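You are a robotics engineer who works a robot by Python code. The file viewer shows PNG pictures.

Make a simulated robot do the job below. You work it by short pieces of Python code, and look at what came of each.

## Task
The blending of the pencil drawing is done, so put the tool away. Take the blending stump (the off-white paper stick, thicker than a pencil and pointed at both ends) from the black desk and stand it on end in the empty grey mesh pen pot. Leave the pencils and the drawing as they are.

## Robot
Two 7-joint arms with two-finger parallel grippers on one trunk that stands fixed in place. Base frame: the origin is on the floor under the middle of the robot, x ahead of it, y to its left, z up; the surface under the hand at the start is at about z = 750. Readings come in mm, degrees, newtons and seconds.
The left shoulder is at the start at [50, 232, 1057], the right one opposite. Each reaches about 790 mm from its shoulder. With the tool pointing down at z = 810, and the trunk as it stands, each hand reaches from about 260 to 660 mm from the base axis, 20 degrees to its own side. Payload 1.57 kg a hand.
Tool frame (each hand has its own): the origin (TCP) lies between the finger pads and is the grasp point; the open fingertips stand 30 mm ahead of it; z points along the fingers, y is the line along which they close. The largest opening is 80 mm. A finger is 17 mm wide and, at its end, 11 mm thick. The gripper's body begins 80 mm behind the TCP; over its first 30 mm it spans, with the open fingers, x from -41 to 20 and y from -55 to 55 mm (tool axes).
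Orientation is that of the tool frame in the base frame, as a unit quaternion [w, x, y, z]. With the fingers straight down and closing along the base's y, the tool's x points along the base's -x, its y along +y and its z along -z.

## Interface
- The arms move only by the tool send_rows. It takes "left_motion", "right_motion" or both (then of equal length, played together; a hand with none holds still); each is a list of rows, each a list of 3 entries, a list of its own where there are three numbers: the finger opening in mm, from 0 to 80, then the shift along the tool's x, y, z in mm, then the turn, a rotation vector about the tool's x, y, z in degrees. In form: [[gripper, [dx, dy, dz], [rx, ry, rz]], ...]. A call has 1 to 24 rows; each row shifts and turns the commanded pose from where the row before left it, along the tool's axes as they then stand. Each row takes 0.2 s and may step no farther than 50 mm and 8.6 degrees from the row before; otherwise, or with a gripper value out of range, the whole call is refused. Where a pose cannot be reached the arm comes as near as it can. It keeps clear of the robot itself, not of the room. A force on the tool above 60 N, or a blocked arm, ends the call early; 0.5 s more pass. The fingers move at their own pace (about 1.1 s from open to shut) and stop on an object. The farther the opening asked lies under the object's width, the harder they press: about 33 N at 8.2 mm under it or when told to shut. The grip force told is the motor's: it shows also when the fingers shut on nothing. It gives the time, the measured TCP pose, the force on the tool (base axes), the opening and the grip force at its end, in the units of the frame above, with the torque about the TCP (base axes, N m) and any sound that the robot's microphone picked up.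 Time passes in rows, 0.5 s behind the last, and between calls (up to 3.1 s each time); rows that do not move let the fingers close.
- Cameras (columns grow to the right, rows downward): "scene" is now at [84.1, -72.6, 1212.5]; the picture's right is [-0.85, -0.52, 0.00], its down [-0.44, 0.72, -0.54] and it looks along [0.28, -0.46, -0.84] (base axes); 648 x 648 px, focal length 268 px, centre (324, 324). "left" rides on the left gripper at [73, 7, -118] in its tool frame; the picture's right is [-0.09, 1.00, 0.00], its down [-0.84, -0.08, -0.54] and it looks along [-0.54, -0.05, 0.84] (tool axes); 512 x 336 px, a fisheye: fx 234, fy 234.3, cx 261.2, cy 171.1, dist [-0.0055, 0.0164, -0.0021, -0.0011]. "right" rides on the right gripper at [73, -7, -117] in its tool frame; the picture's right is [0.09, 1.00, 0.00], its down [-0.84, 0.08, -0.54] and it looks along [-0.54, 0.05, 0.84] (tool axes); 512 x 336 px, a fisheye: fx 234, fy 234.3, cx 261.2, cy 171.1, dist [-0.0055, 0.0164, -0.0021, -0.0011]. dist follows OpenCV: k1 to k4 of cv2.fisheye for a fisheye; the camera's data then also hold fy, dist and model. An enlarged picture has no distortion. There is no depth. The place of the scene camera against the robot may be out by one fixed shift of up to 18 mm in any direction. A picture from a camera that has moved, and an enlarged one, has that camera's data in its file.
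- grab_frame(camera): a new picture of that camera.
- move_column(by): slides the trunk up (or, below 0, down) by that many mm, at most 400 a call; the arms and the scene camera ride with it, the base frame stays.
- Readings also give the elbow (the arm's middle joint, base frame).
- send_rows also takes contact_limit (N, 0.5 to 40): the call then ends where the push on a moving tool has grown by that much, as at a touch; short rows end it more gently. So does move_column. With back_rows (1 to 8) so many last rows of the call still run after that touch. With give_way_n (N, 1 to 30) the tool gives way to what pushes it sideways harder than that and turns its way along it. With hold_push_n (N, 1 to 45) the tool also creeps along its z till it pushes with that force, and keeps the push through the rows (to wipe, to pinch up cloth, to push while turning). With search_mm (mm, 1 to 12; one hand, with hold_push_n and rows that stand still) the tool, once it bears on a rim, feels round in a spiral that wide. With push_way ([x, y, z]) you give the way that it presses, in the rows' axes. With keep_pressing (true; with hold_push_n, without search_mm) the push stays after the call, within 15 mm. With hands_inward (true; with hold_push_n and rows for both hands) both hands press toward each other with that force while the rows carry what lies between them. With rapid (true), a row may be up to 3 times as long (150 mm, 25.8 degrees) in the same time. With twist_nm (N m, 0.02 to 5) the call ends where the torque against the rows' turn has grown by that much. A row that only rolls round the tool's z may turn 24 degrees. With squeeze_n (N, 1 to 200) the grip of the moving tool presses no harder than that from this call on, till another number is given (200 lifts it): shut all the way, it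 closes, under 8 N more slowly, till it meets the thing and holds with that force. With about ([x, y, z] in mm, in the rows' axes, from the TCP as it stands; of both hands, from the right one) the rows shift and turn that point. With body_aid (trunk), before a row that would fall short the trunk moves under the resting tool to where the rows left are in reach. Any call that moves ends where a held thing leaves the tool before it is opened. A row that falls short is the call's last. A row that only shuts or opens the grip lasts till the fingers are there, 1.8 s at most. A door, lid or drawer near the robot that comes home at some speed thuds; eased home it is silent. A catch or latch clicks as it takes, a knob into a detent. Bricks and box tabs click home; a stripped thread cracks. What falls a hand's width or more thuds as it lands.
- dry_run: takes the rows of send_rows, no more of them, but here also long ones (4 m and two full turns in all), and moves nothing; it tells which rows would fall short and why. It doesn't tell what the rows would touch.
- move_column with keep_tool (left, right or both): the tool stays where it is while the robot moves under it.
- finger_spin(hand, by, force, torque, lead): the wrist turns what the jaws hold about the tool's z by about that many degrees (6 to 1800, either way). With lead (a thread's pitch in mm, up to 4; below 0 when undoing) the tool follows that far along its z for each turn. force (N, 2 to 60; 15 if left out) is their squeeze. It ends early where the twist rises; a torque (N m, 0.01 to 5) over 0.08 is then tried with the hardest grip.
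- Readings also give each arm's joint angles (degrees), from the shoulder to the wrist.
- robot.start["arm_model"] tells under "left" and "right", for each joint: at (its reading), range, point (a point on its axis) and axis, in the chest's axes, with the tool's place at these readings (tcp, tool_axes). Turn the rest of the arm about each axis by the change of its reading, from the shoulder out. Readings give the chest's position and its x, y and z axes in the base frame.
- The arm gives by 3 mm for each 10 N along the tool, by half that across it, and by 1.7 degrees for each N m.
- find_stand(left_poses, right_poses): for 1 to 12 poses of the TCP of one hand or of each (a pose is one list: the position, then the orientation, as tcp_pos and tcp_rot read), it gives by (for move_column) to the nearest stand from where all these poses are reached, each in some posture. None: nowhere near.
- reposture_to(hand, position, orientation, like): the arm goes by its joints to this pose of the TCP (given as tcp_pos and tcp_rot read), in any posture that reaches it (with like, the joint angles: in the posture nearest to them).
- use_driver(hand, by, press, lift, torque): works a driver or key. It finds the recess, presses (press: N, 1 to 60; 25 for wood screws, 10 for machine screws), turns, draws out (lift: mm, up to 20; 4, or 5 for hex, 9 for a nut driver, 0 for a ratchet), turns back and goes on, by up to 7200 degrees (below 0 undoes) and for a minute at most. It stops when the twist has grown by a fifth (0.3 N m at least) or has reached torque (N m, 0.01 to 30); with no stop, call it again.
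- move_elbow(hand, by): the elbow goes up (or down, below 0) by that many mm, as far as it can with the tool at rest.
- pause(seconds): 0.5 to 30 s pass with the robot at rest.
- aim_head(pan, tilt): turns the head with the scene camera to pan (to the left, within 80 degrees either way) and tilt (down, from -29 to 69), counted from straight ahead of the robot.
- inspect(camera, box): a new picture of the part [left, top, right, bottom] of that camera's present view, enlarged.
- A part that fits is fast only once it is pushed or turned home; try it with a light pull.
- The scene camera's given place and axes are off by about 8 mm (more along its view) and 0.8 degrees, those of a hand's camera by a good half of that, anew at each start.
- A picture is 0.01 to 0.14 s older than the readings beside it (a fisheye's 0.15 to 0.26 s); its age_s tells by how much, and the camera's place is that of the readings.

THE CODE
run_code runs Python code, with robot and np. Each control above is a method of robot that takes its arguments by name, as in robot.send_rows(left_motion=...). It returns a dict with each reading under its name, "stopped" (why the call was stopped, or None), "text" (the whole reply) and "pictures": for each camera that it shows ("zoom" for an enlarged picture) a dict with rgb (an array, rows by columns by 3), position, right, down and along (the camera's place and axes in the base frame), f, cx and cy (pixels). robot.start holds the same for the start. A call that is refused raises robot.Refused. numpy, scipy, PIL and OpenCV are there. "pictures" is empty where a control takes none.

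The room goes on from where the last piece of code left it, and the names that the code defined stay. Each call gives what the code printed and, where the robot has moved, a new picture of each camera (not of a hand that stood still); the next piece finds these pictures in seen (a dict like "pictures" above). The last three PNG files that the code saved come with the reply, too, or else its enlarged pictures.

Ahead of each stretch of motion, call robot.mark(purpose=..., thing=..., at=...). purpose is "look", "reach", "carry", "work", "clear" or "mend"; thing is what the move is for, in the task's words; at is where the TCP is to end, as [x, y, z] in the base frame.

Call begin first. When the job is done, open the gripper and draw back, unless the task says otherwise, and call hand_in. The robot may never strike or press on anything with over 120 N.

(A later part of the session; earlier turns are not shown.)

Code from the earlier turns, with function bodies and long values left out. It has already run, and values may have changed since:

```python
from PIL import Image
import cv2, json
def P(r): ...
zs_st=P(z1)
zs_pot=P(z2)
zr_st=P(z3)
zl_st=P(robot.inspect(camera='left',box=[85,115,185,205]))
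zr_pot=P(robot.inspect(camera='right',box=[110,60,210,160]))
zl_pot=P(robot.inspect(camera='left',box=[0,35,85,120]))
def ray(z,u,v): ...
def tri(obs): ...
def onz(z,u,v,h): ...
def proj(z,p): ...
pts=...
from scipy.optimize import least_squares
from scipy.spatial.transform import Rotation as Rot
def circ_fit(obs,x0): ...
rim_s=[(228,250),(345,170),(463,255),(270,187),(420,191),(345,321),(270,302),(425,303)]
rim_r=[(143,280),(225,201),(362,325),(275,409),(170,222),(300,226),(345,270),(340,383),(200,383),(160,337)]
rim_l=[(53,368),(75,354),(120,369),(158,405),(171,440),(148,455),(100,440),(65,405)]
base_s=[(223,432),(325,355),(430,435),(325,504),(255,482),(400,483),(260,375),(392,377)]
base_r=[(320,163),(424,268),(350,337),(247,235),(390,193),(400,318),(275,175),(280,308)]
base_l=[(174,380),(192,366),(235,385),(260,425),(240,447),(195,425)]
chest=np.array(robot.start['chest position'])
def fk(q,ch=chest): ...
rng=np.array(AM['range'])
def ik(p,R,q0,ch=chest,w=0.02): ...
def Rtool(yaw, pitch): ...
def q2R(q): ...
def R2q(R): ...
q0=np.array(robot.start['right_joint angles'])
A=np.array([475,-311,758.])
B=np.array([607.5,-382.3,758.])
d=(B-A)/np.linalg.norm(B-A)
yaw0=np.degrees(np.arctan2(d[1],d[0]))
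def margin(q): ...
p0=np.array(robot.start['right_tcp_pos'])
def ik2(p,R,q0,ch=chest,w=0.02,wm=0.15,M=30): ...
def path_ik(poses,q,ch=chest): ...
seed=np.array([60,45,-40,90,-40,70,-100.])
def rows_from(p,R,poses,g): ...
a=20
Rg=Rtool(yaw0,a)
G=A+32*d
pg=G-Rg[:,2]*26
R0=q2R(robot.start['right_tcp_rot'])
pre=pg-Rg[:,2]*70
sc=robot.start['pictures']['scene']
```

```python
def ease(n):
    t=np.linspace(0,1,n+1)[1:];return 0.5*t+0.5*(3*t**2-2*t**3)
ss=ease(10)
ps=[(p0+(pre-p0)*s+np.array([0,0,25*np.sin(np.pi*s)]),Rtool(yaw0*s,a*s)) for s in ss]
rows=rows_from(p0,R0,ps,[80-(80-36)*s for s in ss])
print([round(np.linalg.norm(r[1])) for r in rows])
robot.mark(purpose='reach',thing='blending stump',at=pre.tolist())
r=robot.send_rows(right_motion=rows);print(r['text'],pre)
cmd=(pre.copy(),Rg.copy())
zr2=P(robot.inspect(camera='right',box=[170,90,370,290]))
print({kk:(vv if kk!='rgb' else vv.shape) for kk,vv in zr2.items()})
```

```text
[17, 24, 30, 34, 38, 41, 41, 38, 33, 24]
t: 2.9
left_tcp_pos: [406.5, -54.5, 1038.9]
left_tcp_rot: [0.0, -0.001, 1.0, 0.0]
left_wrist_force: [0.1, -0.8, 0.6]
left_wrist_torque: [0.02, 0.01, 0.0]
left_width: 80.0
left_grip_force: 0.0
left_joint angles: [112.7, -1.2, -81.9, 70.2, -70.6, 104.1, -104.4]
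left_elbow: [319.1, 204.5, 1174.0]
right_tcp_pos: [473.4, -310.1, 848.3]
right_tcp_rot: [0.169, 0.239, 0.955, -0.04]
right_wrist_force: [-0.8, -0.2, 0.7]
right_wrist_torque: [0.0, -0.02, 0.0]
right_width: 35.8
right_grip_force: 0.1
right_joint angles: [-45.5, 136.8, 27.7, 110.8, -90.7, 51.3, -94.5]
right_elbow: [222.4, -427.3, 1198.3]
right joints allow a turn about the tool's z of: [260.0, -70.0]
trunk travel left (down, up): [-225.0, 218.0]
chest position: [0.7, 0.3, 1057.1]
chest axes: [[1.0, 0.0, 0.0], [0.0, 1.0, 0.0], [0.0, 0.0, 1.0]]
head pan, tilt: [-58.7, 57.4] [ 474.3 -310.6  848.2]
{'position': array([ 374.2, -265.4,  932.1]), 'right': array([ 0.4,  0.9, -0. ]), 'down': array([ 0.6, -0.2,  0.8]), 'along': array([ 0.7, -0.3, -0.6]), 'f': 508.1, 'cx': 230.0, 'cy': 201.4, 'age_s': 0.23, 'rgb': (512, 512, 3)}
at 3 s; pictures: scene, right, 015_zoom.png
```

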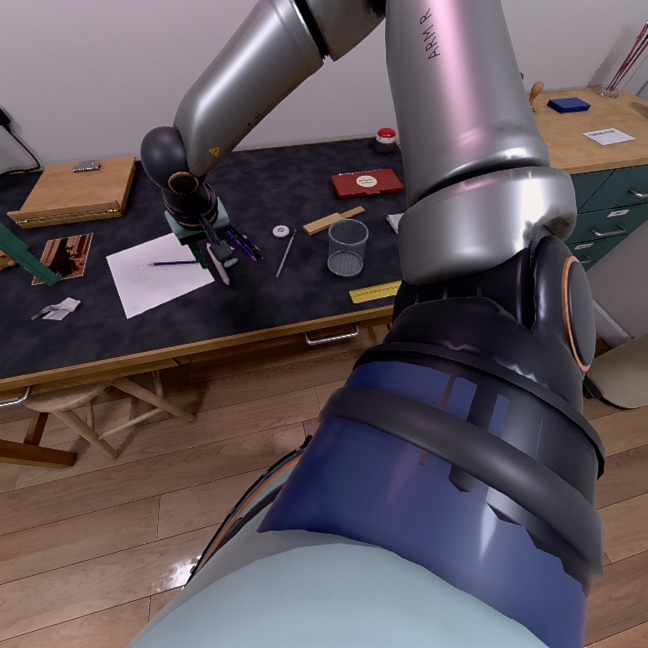

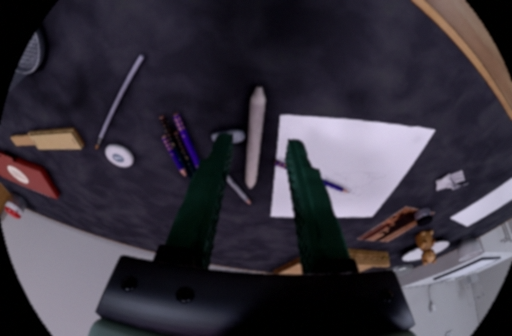

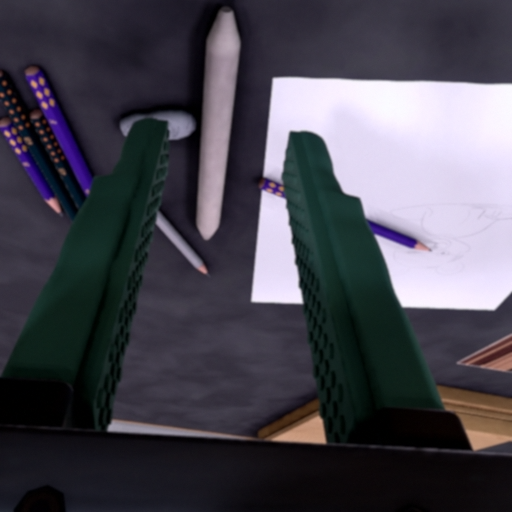

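```python
np.set_printoptions(precision=2,suppress=True)
st=r
zr3=P(robot.inspect(camera='right',box=[200,75,320,195]))
zs3=P(robot.inspect(camera='scene',box=[165,195,273,303]))
print({kk:(vv if kk!='rgb' else vv.shape) for kk,vv in zr3.items()})
o2={'tip_near':(226,10),'tip_far':(207,238),'paper_c1':(273,77),'paper_c2':(251,302),'greypen_tip':(209,276),'purple_end':(260,183),'eraser_a':(196,125),'eraser_b':(120,126)}
for k,uv in o2.items():
    o=pts[k]
    print(k,*tri([o[1],(zr2,*uv)]),'|',*tri([o[1],o[2],(zr2,*uv)]),onz(zr2,*uv,758),onz(zr2,*uv,750))
pm=np.array(r['right_tcp_pos']);Rm=q2R(r['right_tcp_rot'])
for sy in (-1,1):
    for x in (8.5,-8.5):
        print(sy,x,proj(zr3,pm+Rm@[x,sy*17.9,30]),proj(zr2,pm+Rm@[x,sy*17.9,30]))
print(proj(zr3,A),proj(zr3,B),proj(zr3,G))
```

```text
{'position': array([ 374.2, -265.4,  932.1]), 'right': array([ 0.39,  0.92, -0.03]), 'down': array([ 0.56, -0.22,  0.8 ]), 'along': array([ 0.73, -0.33, -0.6 ]), 'f': 918.5, 'cx': 261.1, 'cy': 412.4, 'age_s': 0.23, 'rgb': (512, 512, 3)}
tip_near [ 467.47 -311.98  768.87] [1.1, 1.1] | [ 474.12 -312.27  757.77] [2.4, 2.2, 2.7] [ 472.49 -314.48  758.  ] [ 477.01 -316.73  750.  ]
tip_far [ 604.05 -383.33  765.86] [1.0, 1.0] | [ 606.24 -382.9   761.8 ] [2.4, 4.4, 2.6] [ 613.29 -388.75  758.  ] [ 624.28 -394.42  750.  ]
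paper_c1 [ 506.22 -307.42  763.64] [1.2, 1.2] | [ 514.62 -307.51  752.02] [2.3, 2.3, 2.6] [ 509.12 -308.48  758.  ] [ 515.31 -310.46  750.  ]
paper_c2 [ 704.53 -393.74  760.11] [1.2, 1.2] | [ 705.1  -392.51  756.88] [3.3, 5.7, 3.0] [ 706.49 -395.38  758.  ] [ 721.76 -401.35  750.  ]
greypen_tip [ 654.59 -405.63  761.53] [1.2, 1.2] | [ 656.92 -405.13  757.46] [2.8, 4.8, 2.9] [ 658.24 -408.36  758.  ] [ 671.29 -414.93  750.  ]
purple_end [ 567.54 -335.29  766.19] [1.9, 1.9] | [ 574.84 -335.44  757.52] [2.8, 3.7, 3.3] [ 574.16 -338.67  758.  ] [ 583.35 -342.03  750.  ]
eraser_a [ 517.37 -348.67  764.4 ] [0.3, 0.3] | [ 522.64 -349.28  756.97] [1.2, 2.7, 2.7] [ 522.49 -351.76  758.  ] [ 529.3  -355.73  750.  ]
eraser_b [ 508.96 -384.17  762.18] [2.0, 2.0] | [ 512.12 -384.53  756.29] [3.4, 3.9, 2.8] [ 509.67 -386.01  758.  ] [ 515.9  -391.55  750.  ]
-1 8.5 [163.46 261.16] [175.99 117.74]
-1 -8.5 [160.26 348.05] [174.22 165.8 ]
1 8.5 [370.74 278.92] [290.65 127.56]
1 -8.5 [356.22 363.95] [282.62 174.6 ]
[273.85  70.77] [229.47 466.18] [260.35 191.08]
at 3 s; pictures: 017_zoom.png, 018_zoom.png
```

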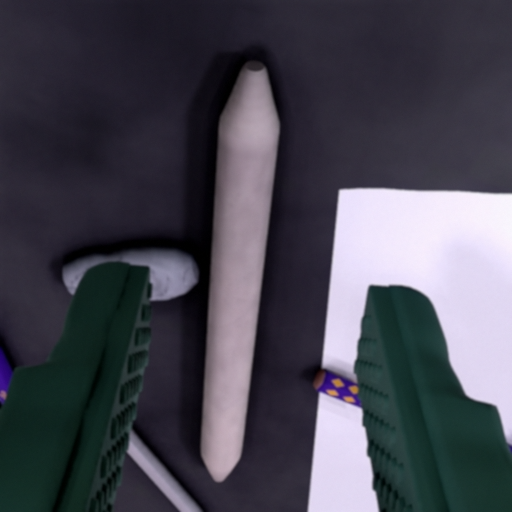

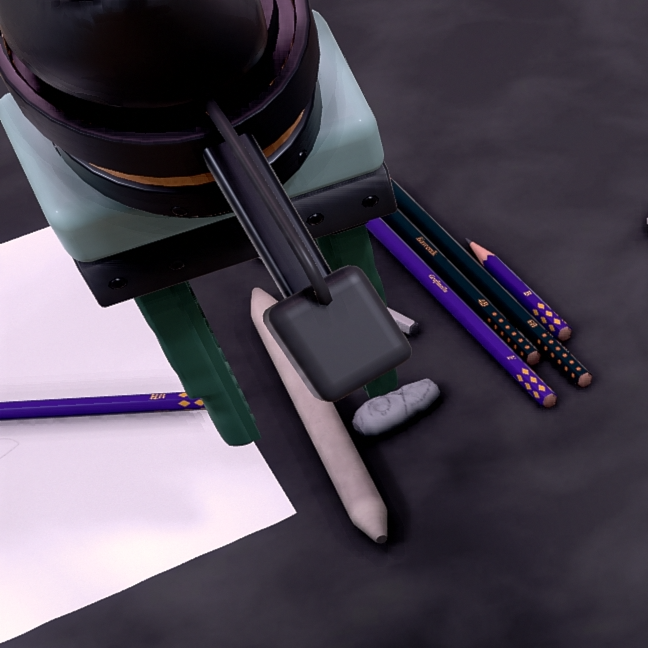

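```python
camof={id(zs_st):0,id(zs_pot):0,id(zs3):0,id(zr_st):1,id(zr_pot):1,id(zr2):1,id(zr3):1,id(zl_st):2,id(zl_pot):2}
def adj(z,c):
    M=np.array([z['right'],z['down'],z['along']]).T
    M2=M@Rot.from_rotvec(np.radians(c[3:])).as_matrix()
    o=dict(z);o['position']=z['position']+M@c[:3];o['right'],o['down'],o['along']=M2.T;return o
obs={k:list(v) for k,v in pts.items()}
for k,uv in o2.items(): obs[k].append((zr2,*uv))
obs['tip_near'].append((zr3,255,66));obs['tip_far'].append((zr3,219,480));obs['paper_c1'].append((zr3,339,189));obs['purple_end'].append((zr3,319,380))
obs['paper_c3']=[(zr_st,408,489),(zr2,495,309)]
obs['purple_tip']=[(zr_st,381,396),(zr2,436,251)]
obs['pp_end']=[(zs_st,414,333),(zr_st,168,131),(zl_st,148,155),(zr2,33,73)]
obs['short_tip']=[(zs_st,339,188),(zr_st,79,248),(zl_st,137,307),(zr2,63,216)]
keys=list(obs);X0=np.array([tri(obs[k])[0] for k in keys])
circ=[(zs_pot,rim_s,0),(zr_pot,rim_r,0),(zl_pot,rim_l,0),(zs_pot,base_s,1),(zr_pot,base_r,1),(zl_pot,base_l,1)]
fingers=[(zr3,pm,Rm,35.8,(150,266),(369,286))]
def res(x):
    c=x[:18].reshape(3,6);X=x[18:18+3*len(keys)].reshape(-1,3);ex=x[18+3*len(keys):]
    r=[]
    for ci,s in zip(c,(1.6,1,1)): r+=list(ci[:3]/(3*s))+list(ci[3:]/(0.3*s))
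    for k,p in zip(keys,X):
        for z,u,v in obs[k]:
            r+=list((proj(adj(z,c[camof[id(z)]]),p)-[u,v])/2)
    for z,uv,w in circ:
        za=adj(z,c[camof[id(z)]])
        for u,v in uv:
            p=onz(za,u,v,ex[2+w]);r.append((np.hypot(p[0]-ex[0],p[1]-ex[1])-ex[4])/1.5)
    for z,pm_,Rm_,w,ul,ur in fingers:
        za=adj(z,c[1])
        r+=list((proj(za,pm_+Rm_@[ex[6],-w/2-ex[7],30])-ul)/3)+list((proj(za,pm_+Rm_@[ex[6],w/2+ex[7],30])-ur)/3)
    r+=[(ex[6]-8)/1,ex[7]/1.5]
    for k,h in (('paper_c1',0),('paper_c2',0),('paper_c3',0),('tip_near',8),('tip_far',8),('greypen_tip',3.5),('purple_end',4),('purple_tip',4),('pp_end',4),('short_tip',4)):
        r.append((X[keys.index(k),2]-ex[5]-h)/0.7)
    return np.array(r)
x0=np.r_[np.zeros(18),X0.ravel(),290,-510,842,755,42,750,8,0]
s=least_squares(res,x0,loss='soft_l1');x=s.x
C=x[:18].reshape(3,6);X=x[18:18+3*len(keys)].reshape(-1,3);ex=x[18+3*len(keys):]
sd=np.sqrt(np.diag(np.linalg.inv(s.jac.T@s.jac)))
print(C);print(ex,sd[-8:]);print(np.sqrt(np.mean(s.fun**2)))
for i,(k,p) in enumerate(zip(keys,X)): print(k,p,sd[18+3*i:21+3*i])
```

```text
[[ 0.46 -7.66 10.32  0.39  0.27 -0.29]
 [ 1.74  0.16  0.08  0.35 -0.19  0.15]
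 [-0.21  0.23 -9.74 -0.14  0.06  0.05]]
[ 285.89 -506.53  847.68  759.32   41.74  754.23    8.24    0.99] [1.45 1.98 2.8  3.18 0.38 2.26 0.96 0.45]
0.7474011625070068
tip_near [ 469.7  -311.43  762.02] [1.65 1.03 2.34]
tip_far [ 604.69 -384.07  762.37] [2.38 1.7  2.32]
paper_c1 [ 511.52 -307.81  754.25] [1.85 1.12 2.34]
paper_c2 [ 706.81 -395.41  754.41] [3.02 2.   2.36]
greypen_tip [ 655.57 -406.34  757.71] [2.66 1.9  2.34]
greypen_end [ 539.75 -404.51  757.23] [2.33 1.91 2.85]
purple_end [ 572.45 -336.18  758.29] [2.2  1.39 2.34]
brush_end [ 398.52 -390.98  754.69] [1.68 1.62 2.76]
eraser_a [ 519.29 -349.08  760.13] [2.23 1.59 2.85]
eraser_b [ 509.23 -384.82  756.99] [2.16 1.82 2.94]
paper_c3 [ 783.84 -224.5   754.25] [4.16 1.91 2.36]
purple_tip [ 675.77 -257.82  758.21] [3.29 1.63 2.36]
pp_end [ 466.75 -401.46  757.99] [1.67 1.64 2.33]
short_tip [ 557.38 -456.56  758.3 ] [2.08 1.98 2.32]
at 3 s; pictures: none, as the robot has not moved
```

```python
A=np.array([469.7,-311.4,761.]);B=np.array([604.7,-384.1,761.]);L=np.linalg.norm(B-A);d=(B-A)/L
G=A+32*d;pg=G-Rg[:,2]*26.9;print(pg)
low=pg+[0,0,7]
pm=np.array(r['right_tcp_pos']);Rm=q2R(r['right_tcp_rot'])
ss=ease(5)
ps=[(pm+(low-pm)*s,Rg) for s in ss]
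robot.mark(purpose='reach',thing='blending stump',at=pg.tolist())
r=robot.send_rows(right_motion=rows_from(pm,Rm,ps,[30,25,25,25,25]))
print(r['stopped'],r['right_tcp_pos'],r['right_tcp_rot'],r['right_wrist_force'],r['right_width'],low)
zr4=P(robot.inspect(camera='right',box=[205,95,325,215]))
zs4=P(robot.inspect(camera='scene',box=[165,205,273,313]))
```

```text
[ 489.77 -322.21  786.28]
None [491.3, -322.2, 793.2] [0.168, 0.243, 0.954, -0.044] [-0.1, -0.3, -0.4] 24.6 [ 489.77 -322.21  793.28]
at 4 s; pictures: scene, right, 020_zoom.png, 021_zoom.png
```

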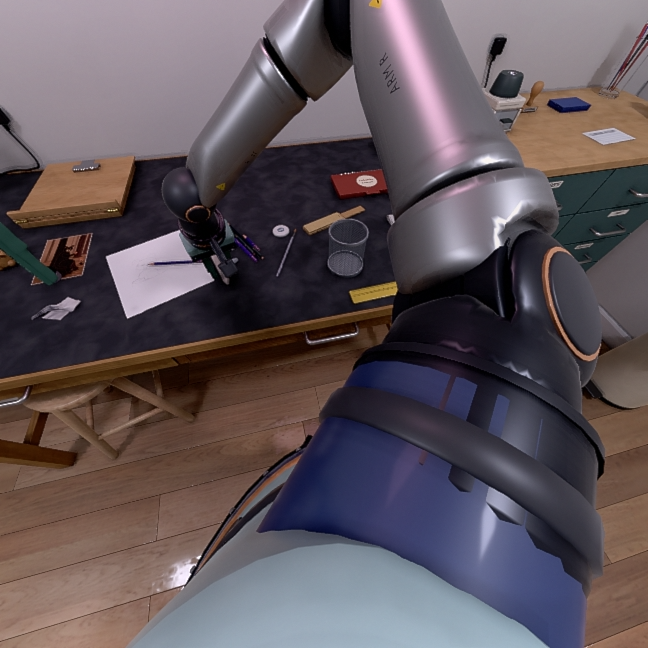

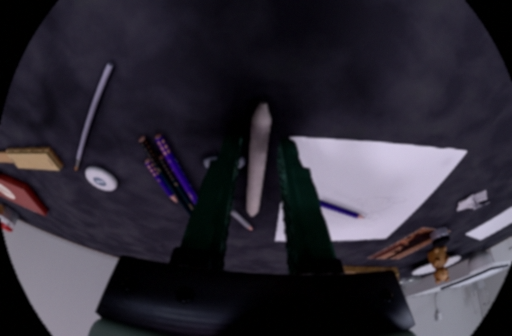

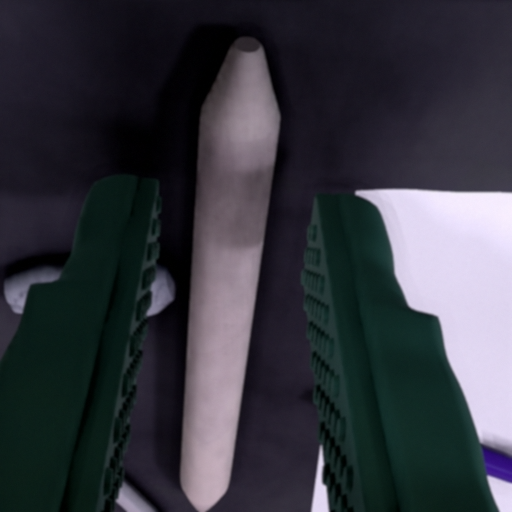

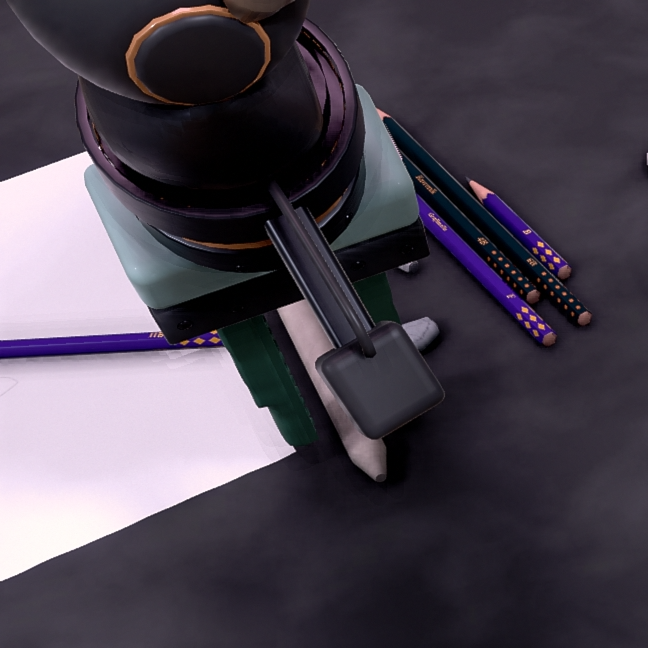

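```python
pm=np.array(r['right_tcp_pos']);Rm=q2R(r['right_tcp_rot'])
camof[id(zr4)]=1;camof[id(zs4)]=0
obs['tip_near']+=[(zr4,247,45),(zs4,380,478)];obs['paper_c1']+=[(zs4,296,451)]
obs['eraser_a']+=[(zr4,175,290)];obs['eraser_b']+=[(zr4,3,295)]
fingers.append((zr4,pm,Rm,24.6,(159,180),(316,196)))
s=least_squares(res,x,loss='soft_l1');x=s.x
C=x[:18].reshape(3,6);X=x[18:18+3*len(keys)].reshape(-1,3);ex=x[18+3*len(keys):]
print(C,ex,X[:2])
dn=Rm.T@np.array([0,0,-1.]); bk=Rm.T@(-d)
rows=[[25,(dn*1.5+bk*0.3).tolist(),[0,0,0]] for i in range(4)]+[[25,(dn*1.0).tolist(),[0,0,0]] for i in range(7)]+[[25,(-dn*1.0).tolist(),[0,0,0]]]
r=robot.send_rows(right_motion=rows,contact_limit=2.5,back_rows=1)
print(r['text'])
```

```text
[[  1.94  -6.14   9.71   0.5    0.26  -0.43]
 [  2.87   0.67  -0.76   0.53  -0.43  -0.04]
 [  0.77   0.28 -10.33  -0.1    0.07  -0.02]] [ 285.81 -508.8   846.35  757.62   42.07  752.03    8.21    1.12] [[ 470.13 -311.86  759.63]
 [ 606.48 -385.22  760.21]]
t: 6.9
left_tcp_pos: [406.5, -54.5, 1039.0]
left_tcp_rot: [0.0, -0.001, 1.0, 0.0]
left_wrist_force: [1.0, 0.4, 1.0]
left_wrist_torque: [0.0, -0.01, 0.0]
left_width: 80.0
left_grip_force: 0.0
left_joint angles: [112.8, -1.3, -81.9, 70.1, -70.6, 104.2, -104.4]
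left_elbow: [319.1, 204.5, 1174.0]
right_tcp_pos: [488.7, -322.2, 780.5]
right_tcp_rot: [0.168, 0.243, 0.954, -0.044]
right_wrist_force: [0.3, -0.4, 0.8]
right_wrist_torque: [0.03, 0.02, -0.03]
right_width: 24.6
right_grip_force: 0.1
right_joint angles: [-57.3, 139.3, 27.0, 104.1, -97.3, 44.2, -90.5]
right_elbow: [254.8, -415.7, 1165.0]
right joints allow a turn about the tool's z of: [260.0, -80.0]
trunk travel left (down, up): [-225.0, 218.0]
chest position: [0.7, 0.3, 1056.3]
chest axes: [[1.0, 0.0, 0.0001], [0.0, 1.0, 0.0], [-0.0001, 0.0, 1.0]]
head pan, tilt: [-58.7, 57.4]
at 7 s; pictures: scene, right
```

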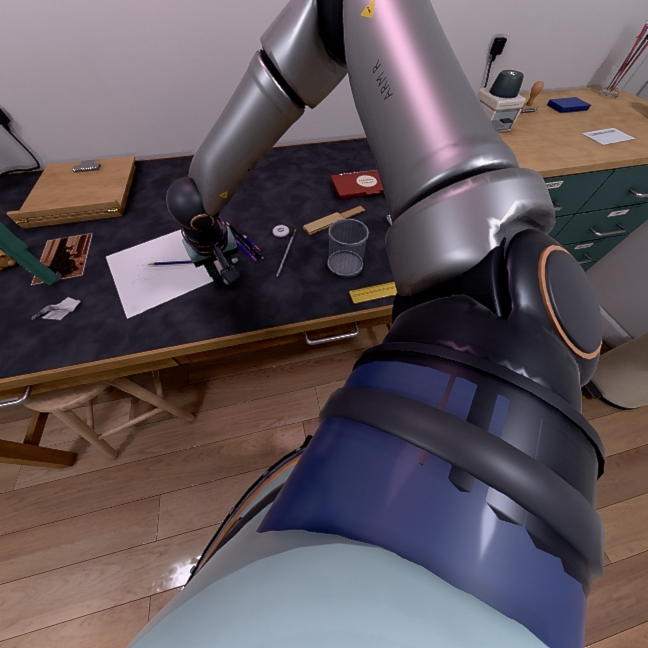

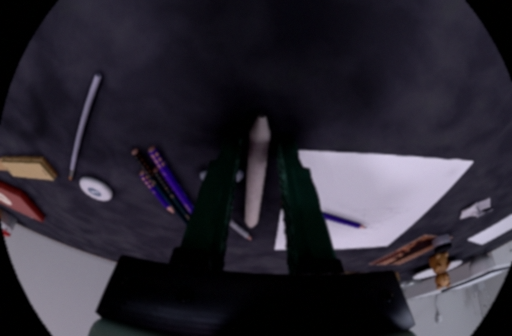

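```python
print(r['stopped'])
zr5=P(robot.inspect(camera='right',box=[205,100,325,235]))
zs5=P(robot.inspect(camera='scene',box=[195,255,245,305]))
zl5=P(robot.inspect(camera='left',box=[105,110,175,180]))
```

```text
None
at 7 s; pictures: 025_zoom.png, 026_zoom.png, 027_zoom.png
```

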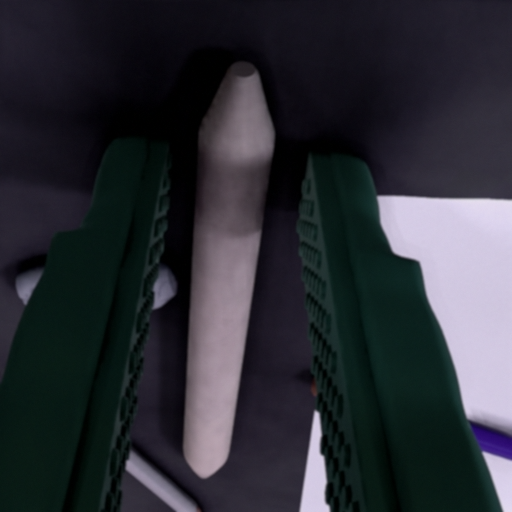

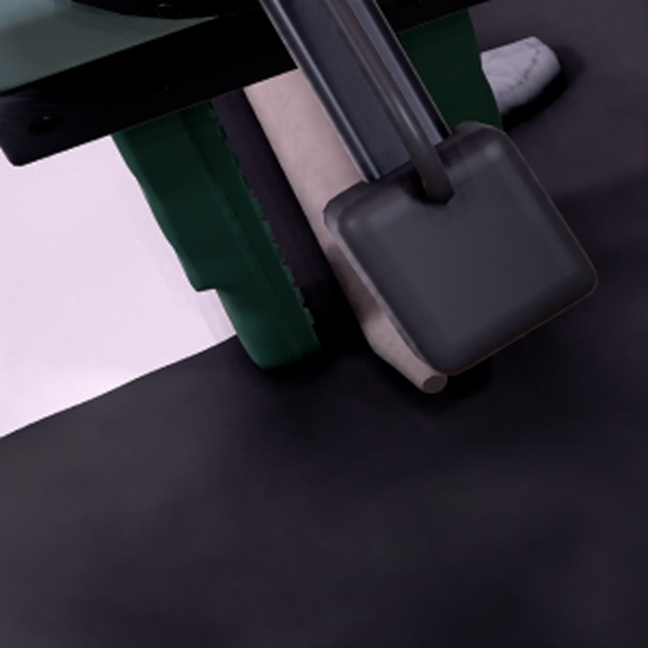

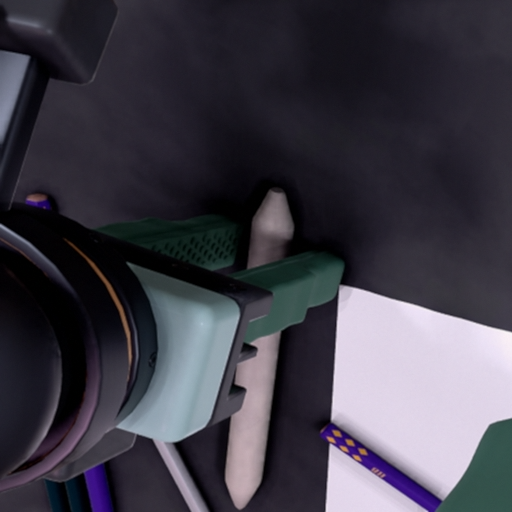

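```python
pm=np.array(r['right_tcp_pos']);Rm=q2R(r['right_tcp_rot'])
camof[id(zr5)]=1;camof[id(zs5)]=0;camof[id(zl5)]=2
obs['tip_near']+=[(zr5,243,69),(zs5,433,383),(zl5,277,190)];obs['tip_far']+=[(zr5,205,477),(zl5,240,509)]
obs['paper_c1']+=[(zl5,340,285)];obs['purple_end']+=[(zl5,325,432)]
obs['eraser_a']+=[(zr5,177,287)];obs['eraser_b']+=[(zr5,16,286)]
fingers.append((zr5,pm,Rm,24.6,(170,143),(310,154)))
# finger corners as free points seen by several cameras
obs['fin_far']=[(zr5,170,143),(zl5,240,225)];obs['fin_near']=[(zr5,310,154),(zs5,319,345)]
k_old=len(keys);keys=list(obs)
x=np.r_[x[:18+3*k_old],np.array([tri(obs[k])[0] for k in keys[k_old:]]).ravel(),x[18+3*k_old:]]
res0=res
def res1(x):
    rr=res0(x);X=x[18:18+3*len(keys)].reshape(-1,3);ex=x[-8:]
    return np.r_[rr,(X[-2]-(pm+Rm@[ex[6],-12.3-ex[7],30]))/0.7,(X[-1]-(pm+Rm@[ex[6],12.3+ex[7],30]))/0.7]
s=least_squares(res1,x,loss='soft_l1');x=s.x
C=x[:18].reshape(3,6);X=x[18:18+3*len(keys)].reshape(-1,3);ex=x[18+3*len(keys):]
print(C,ex,X[:3],X[-2:],np.sqrt(np.mean(s.fun**2)),sep='\n')
print('tips in tool',Rm.T@(X[0]-pm),Rm.T@(X[1]-pm))
```

```text
[[  3.76  -4.55   9.58   0.58   0.25  -0.51]
 [  2.16   0.46  -1.09   0.65  -0.42   0.04]
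 [  2.5   -0.26 -11.06  -0.07   0.01  -0.01]]
[ 284.58 -509.71  845.5   756.59   42.18  749.64    8.3     1.18]
[[ 470.45 -312.62  756.9 ]
 [ 607.54 -386.39  757.81]
 [ 512.83 -309.02  749.75]]
[[ 485.02 -335.    749.88]
 [ 498.21 -311.16  750.02]]
0.8922499570211333
tips in tool [27.44 -0.27 15.13] [-119.15    0.6    67.53]
at 7 s; pictures: none, as the robot has not moved
```

```python
robot.mark(purpose='reach',thing='blending stump',at=(pm+[0,0,0.5]).tolist())
r=robot.send_rows(right_motion=[[0,(-dn*0.5).tolist(),[0,0,0]]],squeeze_n=22)
print(r['stopped'],r['right_tcp_pos'],r['right_tcp_rot'],r['right_wrist_force'],r['right_width'],r['right_grip_force'])
pm=np.array(r['right_tcp_pos']);Rm=q2R(r['right_tcp_rot'])
tipT=Rm.T@(np.array([607.5,-386.4,757.])-pm);topT=Rm.T@(np.array([470.4,-312.6,757.])-pm);print(tipT,topT)
pot=np.array([285,-510.]);YW=-125
Rr=Rtool(YW,a-78);dp=np.array([np.cos(np.radians(YW)),np.sin(np.radians(YW)),0])
tip_above=np.r_[pot,880.]
p_above=tip_above-Rr@tipT;print(p_above)
def sm(t): t=np.clip(t,0,1);return 3*t**2-2*t**3
def trap(t,e=0.2):
    t=np.clip(t,0,1);v=1/(1-e)
    return v*t*t/(2*e) if t<e else (1-v*(1-t)**2/(2*e) if t>1-e else v*(t-e/2))
N=24;ps=[]
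for i in range(1,N+1):
    sr=trap((i-3)/(N-3),0.18);sx=sm((i-3)/(N-3));t=i/N
    sz=0.5*sm(i/9)+0.5*trap(t,0.15)
    p=pm+np.r_[(p_above-pm)[:2]*sx,(p_above-pm)[2]*sz]
    ps.append((p,Rtool(yaw0+(YW-yaw0)*sr,a-78*sr)))
rows=rows_from(pm,Rm,ps,0)
for (p,R),w in zip(ps,rows): print(p,p+R@tipT,round(np.linalg.norm(w[1]),1),round(np.linalg.norm(w[2]),1))
print(robot.dry_run(right_motion=rows)['text'])
zr6=P(robot.inspect(camera='right',box=[205,100,325,235]))
```

```text
None [489.4, -322.6, 782.1] [0.168, 0.243, 0.954, -0.044] [0.6, -0.9, -0.3] 12.0 19.7
[-117.54    0.59   69.51] [28.76 -0.26 16.24]
[ 286.43 -506.93 1016.52]
[ 489.4  -322.6   786.92] [ 607.88 -385.69  761.8 ] 4.8 0.3
[ 489.4  -322.6   800.08] [ 607.88 -385.69  774.96] 13.2 0.0
[ 489.4  -322.6   819.67] [ 607.88 -385.69  794.55] 19.6 0.0
[ 488.06 -323.81  843.62] [ 605.48 -388.3   817.1 ] 24.0 1.0
[ 484.23 -327.3   868.82] [ 598.28 -395.84  838.11] 25.7 2.9
[ 478.16 -332.81  893.05] [ 586.06 -407.57  855.43] 25.6 4.8
[ 470.11 -340.12  914.39] [ 568.5  -422.3   867.34] 23.9 6.6
[ 460.36 -348.97  930.91] [ 547.36 -437.44  873.88] 21.1 7.2
[ 449.16 -359.14  940.68] [ 524.03 -451.88  874.02] 18.0 7.2
[ 436.78 -370.39  946.42] [ 499.14 -465.28  870.56] 17.7 7.2
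[ 423.48 -382.47  952.17] [ 473.33 -477.38  867.58] 18.9 7.2
[ 409.52 -395.15  957.91] [ 447.24 -487.97  865.12] 19.7 7.2
[ 395.16 -408.19  963.66] [ 421.49 -496.91  863.24] 20.2 7.2
[ 380.67 -421.34  969.4 ] [ 396.69 -504.14  861.99] 20.4 7.2
[ 366.32 -434.38  975.15] [ 373.4  -509.63  861.42] 20.2 7.2
[ 352.36 -447.06  980.89] [ 352.15 -513.42  861.55] 19.7 7.2
[ 339.06 -459.14  986.64] [ 333.41 -515.59  862.42] 18.9 7.2
[ 326.67 -470.39  992.38] [ 317.59 -516.24  864.08] 17.7 7.2
[ 315.47 -480.56  998.13] [ 305.05 -515.5   866.53] 16.2 7.2
[ 305.72 -489.41 1003.88] [ 296.05 -513.51  869.81] 14.4 7.2
[ 297.68 -496.72 1009.33] [ 290.53 -511.22  873.74] 12.2 6.6
[ 291.61 -502.23 1013.32] [ 287.31 -510.21  877.07] 9.1 4.8
[ 287.77 -505.72 1015.72] [ 285.57 -509.98  879.24] 5.7 2.9
[ 286.43 -506.93 1016.52] [ 285. -510.  880.] 2.0 1.0
every row is in reach
at 8 s; pictures: scene, right, 030_zoom.png
```

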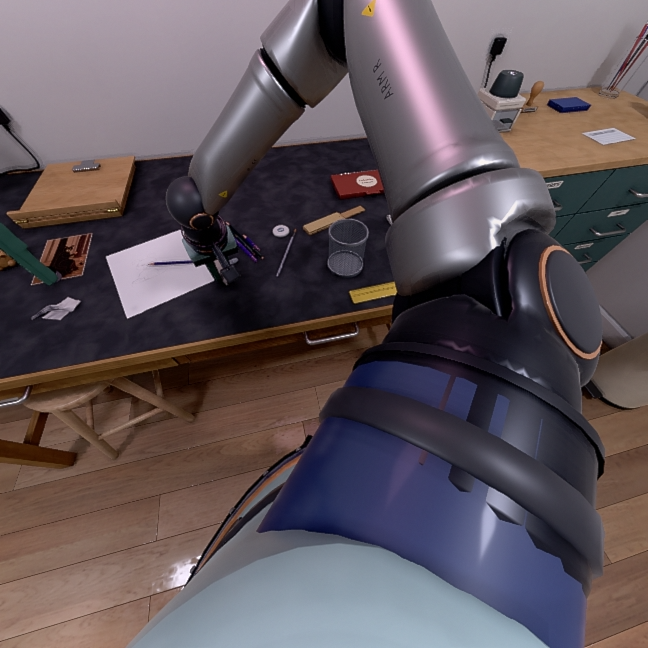

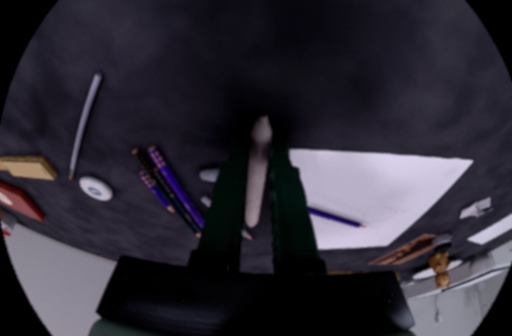

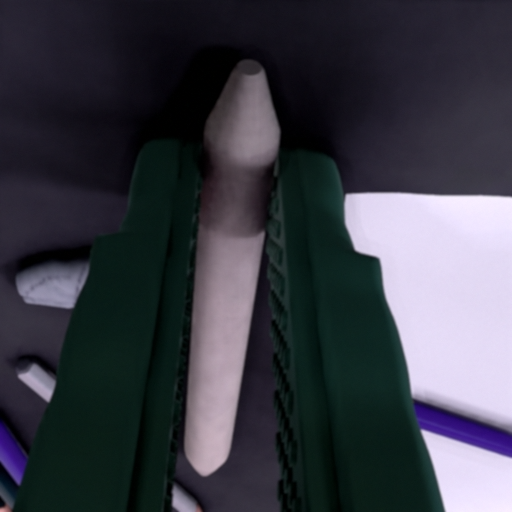

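```python
ps=[]
for i in range(1,N+1):
    sr=trap((i-3)/(N-3),0.18);sx=sm((i-3)/(N-3));t=i/N
    sz=0.3*sm(i/9)+0.7*sm(i/20)*0.5+0.7*0.5*trap(t,0.15)+0.08*np.sin(np.pi*t)**2
    p=pm+np.r_[(p_above-pm)[:2]*sx,(p_above-pm)[2]*sz]
    ps.append((p,Rtool(yaw0+(YW-yaw0)*sr,a-78*sr)))
rows=rows_from(pm,Rm,ps,0)
print([round((p+R@tipT)[2]) for p,R in ps],[round(p[2]) for p,R in ps])
dr=robot.dry_run(right_motion=rows);print(dr['text'])
if 'every row is in reach' in dr['text']:
    robot.mark(purpose='carry',thing='blending stump',at=p_above.tolist())
    r=robot.send_rows(right_motion=rows);print(r['text'])
    zs7=P(robot.inspect(camera='scene',box=[280,130,430,290]))
    zr7=P(robot.inspect(camera='right',box=[190,100,330,270]))
```

```text
[761, 772, 788, 807, 825, 841, 852, 861, 866, 868, 870, 873, 874, 876, 877, 878, 878, 878, 878, 878, 879, 879, 880, 880] [786, 797, 813, 833, 856, 878, 899, 918, 932, 944, 955, 965, 975, 983, 991, 997, 1002, 1007, 1010, 1012, 1014, 1016, 1016, 1017]
every row is in reach
t: 13.0
left_tcp_pos: [406.6, -54.5, 1038.6]
left_tcp_rot: [0.0, -0.001, 1.0, 0.0]
left_wrist_force: [0.8, -0.3, 0.3]
left_wrist_torque: [0.0, -0.02, -0.01]
left_width: 80.0
left_grip_force: 0.0
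left_joint angles: [112.8, -1.2, -81.9, 70.1, -70.6, 104.2, -104.5]
left_elbow: [323.0, 204.7, 1171.6]
right_tcp_pos: [287.8, -507.4, 1016.7]
right_tcp_rot: [-0.226, 0.775, 0.405, 0.43]
right_wrist_force: [0.2, 0.2, 0.2]
right_wrist_torque: [0.03, 0.03, 0.01]
right_width: 12.1
right_grip_force: 19.3
right_joint angles: [-28.1, 65.5, 73.6, 86.8, -56.7, 109.1, -56.3]
right_elbow: [6.6, -508.4, 959.9]
right joints allow a turn about the tool's z of: [230.0, -120.0]
trunk travel left (down, up): [-225.0, 218.0]
chest position: [-1.3, 0.1, 1055.5]
chest axes: [[1.0, 0.0, 0.0], [0.0, 1.0, 0.0], [0.0, 0.0, 1.0]]
head pan, tilt: [-58.7, 57.4]
at 13 s; pictures: scene, right, 034_zoom.png, 035_zoom.png
```

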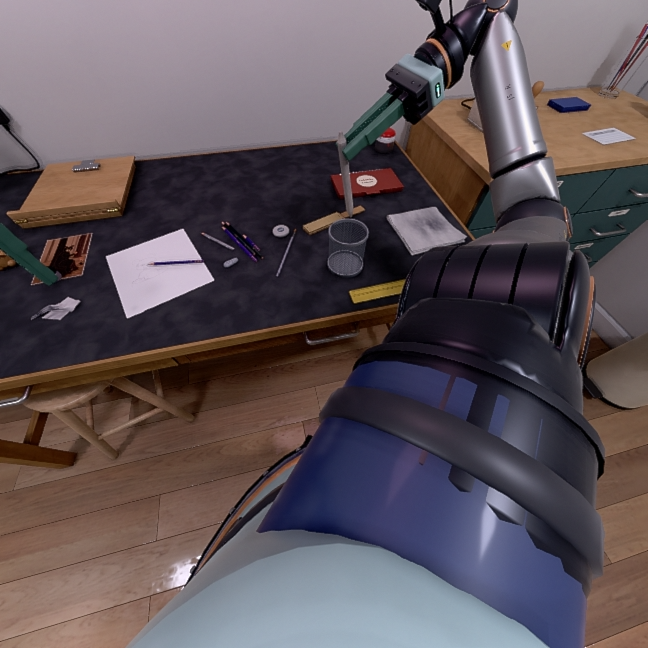

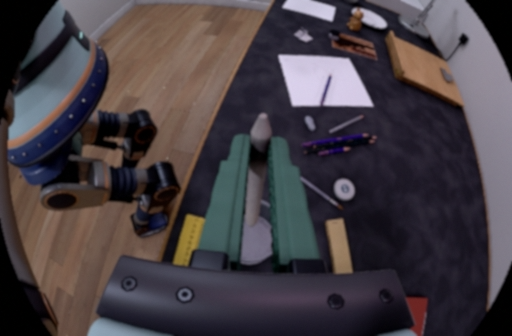

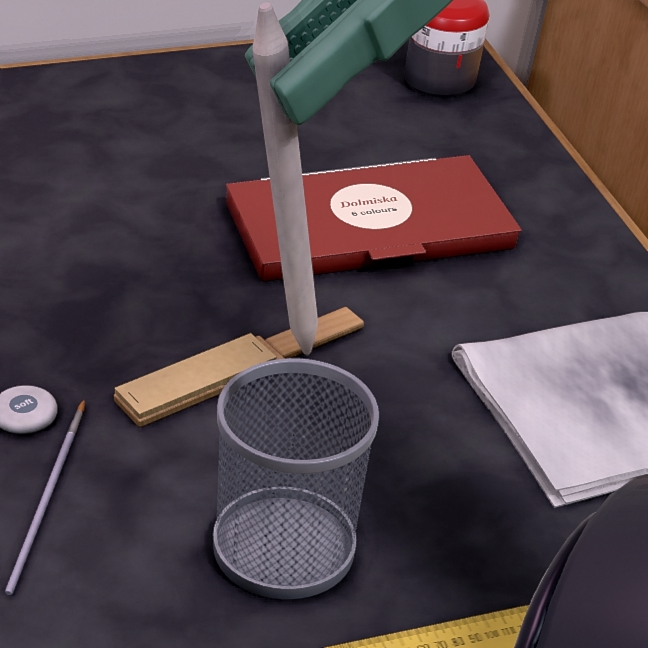

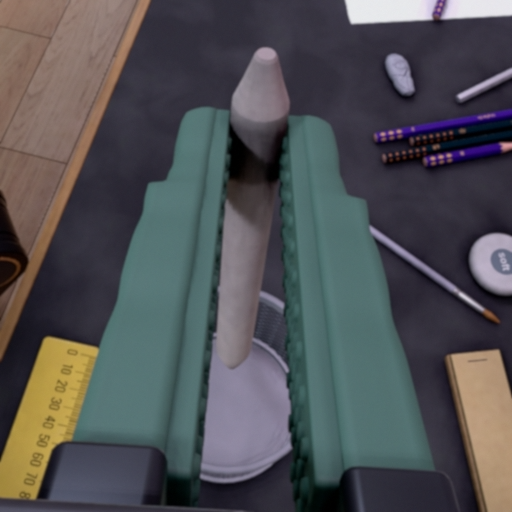

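```python
pm=np.array(r['right_tcp_pos']);Rm=q2R(r['right_tcp_rot'])
zsA=adj(zs7,C[0]);zrA=adj(zr7,C[1])
print('pred tip',pm+Rm@tipT,proj(zsA,pm+Rm@tipT),proj(zrA,pm+Rm@tipT))
print('pred top',pm+Rm@topT,proj(zsA,pm+Rm@topT),proj(zrA,pm+Rm@topT))
print('tri tip',tri([(zsA,307,352),(zrA,232,364)]),'top',tri([(zsA,265,7),(zrA,265,53)]))
def draw(z,name,cen=(284.6,-509.7)):
    im=z['rgb'].copy()
    for h,rad,col in ((845.5,42.2,(255,0,0)),(756.6,42.2,(0,255,0))):
        for t in np.linspace(0,2*np.pi,60):
            u,v=proj(z,[cen[0]+rad*np.cos(t),cen[1]+rad*np.sin(t),h]);cv2.circle(im,(int(round(u)),int(round(v))),1,col,-1)
    for k in ('pp_end','brush_end','greypen_end'):
        u,v=proj(z,X[keys.index(k)]);cv2.circle(im,(int(round(u)),int(round(v))),2,(255,255,0),-1)
    Image.fromarray(im).save(name)
draw(zsA,'a.png');draw(zrA,'b.png')
```

```text
pred tip [ 286.3  -510.11  880.18] [300.42 347.65] [234.95 364.31]
pred top [ 304.14 -483.46 1032.54] [258.91  -0.57] [266.99  57.57]
tri tip (array([ 284.01, -509.75,  879.34]), [1.5, 1.5]) top (array([ 302.78, -482.77, 1031.81]), [1.8, 1.8])
at 13 s; pictures: a.png, b.png
```

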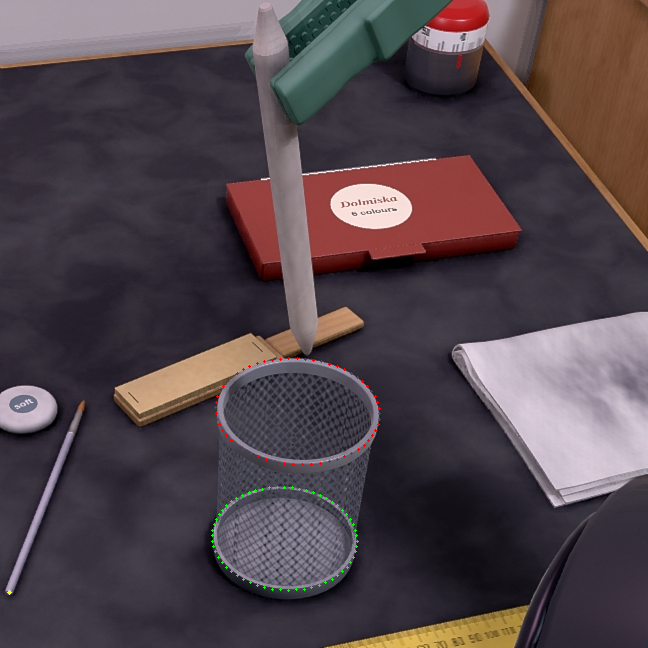

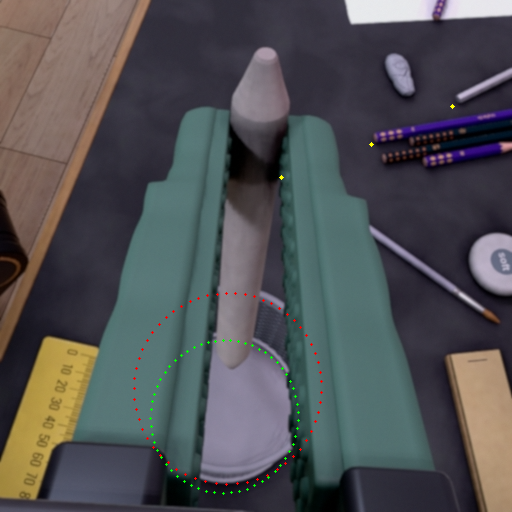

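```python
tip_xy=np.array([286,-508.5])-9*dp[:2]
p_low=np.r_[tip_xy,762.]-Rr@tipT; p_end=np.r_[tip_xy,752.]-Rr@tipT
pc=p_above
ss=ease(7)
rows=rows_from(pc,Rr,[(pc+(p_low-pc)*s,Rr) for s in ss],0)
dr=robot.dry_run(right_motion=rows);print(dr['text'])
robot.mark(purpose='carry',thing='blending stump',at=p_end.tolist())
r=robot.send_rows(right_motion=rows)
print(r['stopped'],r['right_tcp_pos'],p_low,r['right_wrist_force'],r['right_width'],r['right_elbow'])
if r['stopped'] is None and np.linalg.norm(np.array(r['right_tcp_pos'])-p_low)<4:
    dn=Rr.T@np.array([0,0,-1.])
    rows=[[0,(dn*1.5).tolist(),[0,0,0]] for i in range(4)]+[[0,(dn*1.0).tolist(),[0,0,0]] for i in range(11)]
    r=robot.send_rows(right_motion=rows,contact_limit=2.0)
    print(r['text'])
pm=np.array(r['right_tcp_pos']);Rm=q2R(r['right_tcp_rot']);print('tip',pm+Rm@tipT)
zs8=P(robot.inspect(camera='scene',box=[295,180,405,290]))
zr8=P(robot.inspect(camera='right',box=[190,100,330,270]))
```

```text
every row is in reach
None [291.4, -497.2, 898.0] [ 292.6  -498.06  898.52] [-0.4, 0.1, -1.5] 12.1 [-29.4, -482.5, 923.8]
t: 16.5
left_tcp_pos: [406.6, -54.5, 1038.9]
left_tcp_rot: [0.0, -0.001, 1.0, 0.0]
left_wrist_force: [1.2, -0.7, 0.3]
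left_wrist_torque: [0.01, -0.02, 0.01]
left_width: 80.0
left_grip_force: 0.1
left_joint angles: [112.8, -1.3, -81.9, 70.0, -70.6, 104.3, -104.5]
left_elbow: [323.0, 204.7, 1171.6]
right_tcp_pos: [291.8, -498.1, 892.0]
right_tcp_rot: [-0.225, 0.776, 0.405, 0.429]
right_wrist_force: [0.2, 0.5, 0.4]
right_wrist_torque: [-0.01, -0.01, 0.0]
right_width: 12.1
right_grip_force: 19.3
right_joint angles: [-33.5, 54.6, 61.2, 89.6, -61.8, 98.6, -72.7]
right_elbow: [-24.7, -480.7, 921.6]
right joints allow a turn about the tool's z of: [250.0, -100.0]
trunk travel left (down, up): [-224.0, 218.0]
chest position: [-1.3, 0.1, 1055.5]
chest axes: [[1.0, 0.0, 0.0], [0.0, 1.0, 0.0], [0.0, 0.0, 1.0]]
head pan, tilt: [-58.7, 57.4]
stopped in row 6 (right hand): the force on the tool changed by as much as was asked; the commanded pose now lies on the row's line, as far along as the tool got
tip [ 290.08 -501.19  755.49]
at 17 s; pictures: scene, right, 040_zoom.png, 041_zoom.png
```

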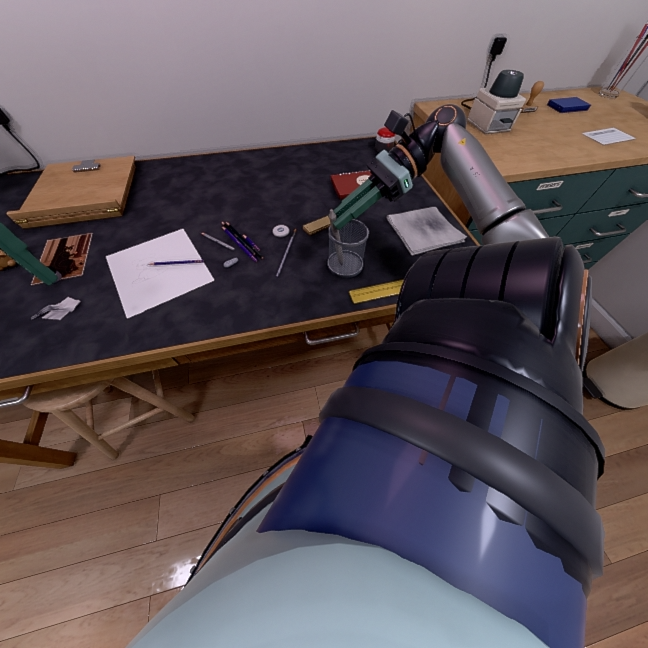

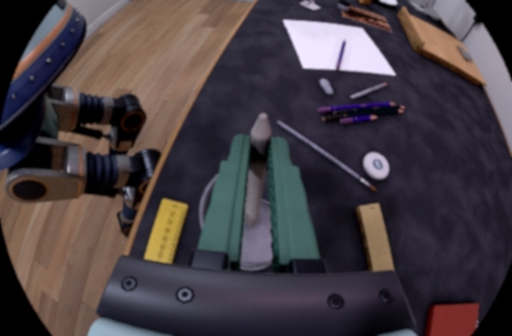

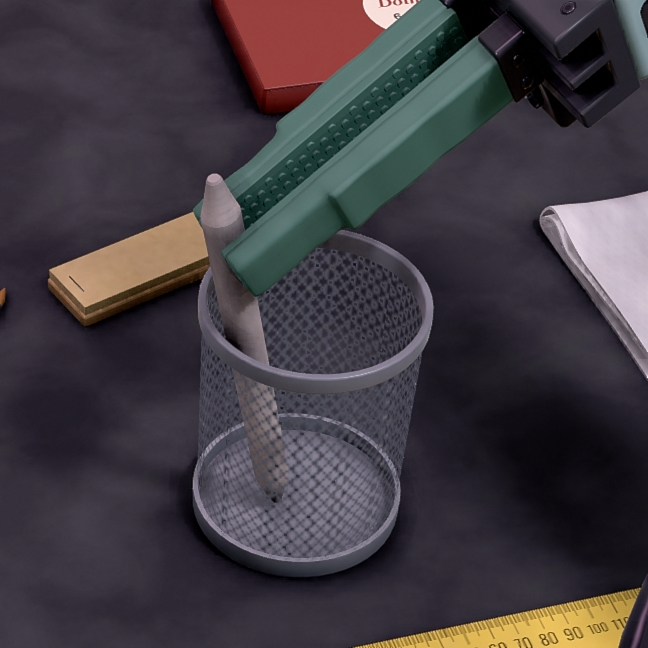

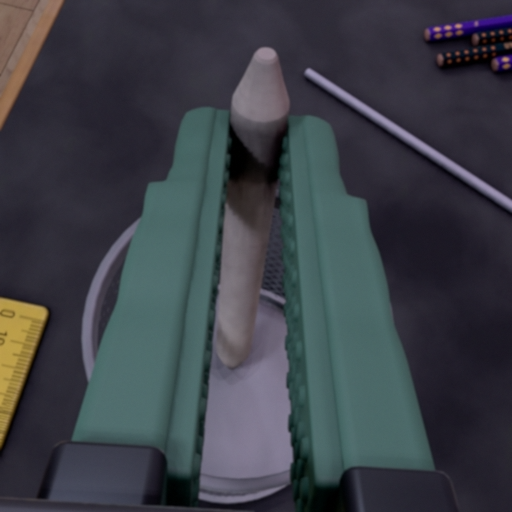

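```python
back=pm-Rm[:,2]*75+np.array([0,0,45.])
ss=ease(6)
ps=[(pm,Rm),(pm,Rm)]+[(pm-Rm[:,2]*75*s+np.array([0,0,45.*s*s]),Rm) for s in ss]
rows=rows_from(pm,Rm,ps,[30,30,34,42,52,62,72,80])
dr=robot.dry_run(right_motion=rows);print(dr['text'])
robot.mark(purpose='clear',thing='blending stump',at=back.tolist())
r=robot.send_rows(right_motion=rows);print(r['text'])
zs9=P(robot.inspect(camera='scene',box=[295,180,405,290]))
zs10=P(robot.inspect(camera='scene',box=[180,200,300,320]))
zr9=P(robot.inspect(camera='right',box=[170,100,350,270]))
```

```text
every row is in reach
t: 18.8
left_tcp_pos: [406.5, -54.5, 1038.9]
left_tcp_rot: [0.0, -0.001, 1.0, 0.0]
left_wrist_force: [0.6, 0.0, -0.4]
left_wrist_torque: [0.02, -0.01, -0.01]
left_width: 80.0
left_grip_force: 0.1
left_joint angles: [112.7, -1.2, -81.9, 70.2, -70.6, 104.2, -104.4]
left_elbow: [321.0, 203.8, 1172.4]
right_tcp_pos: [256.0, -552.1, 976.0]
right_tcp_rot: [-0.225, 0.775, 0.405, 0.431]
right_wrist_force: [0.0, 0.3, 0.0]
right_wrist_torque: [0.0, 0.0, 0.02]
right_width: 79.9
right_grip_force: 0.2
right_joint angles: [-40.1, 63.7, 78.4, 77.3, -56.4, 111.1, -70.7]
right_elbow: [-21.4, -504.8, 968.4]
right joints allow a turn about the tool's z of: [250.0, -100.0]
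trunk travel left (down, up): [-224.0, 218.0]
chest position: [0.6, 0.4, 1055.3]
chest axes: [[1.0, 0.0, 0.0001], [0.0, 1.0, 0.0], [-0.0001, 0.0, 1.0]]
head pan, tilt: [-58.7, 57.4]
at 19 s; pictures: scene, right, 045_zoom.png, 046_zoom.png, 047_zoom.png
```

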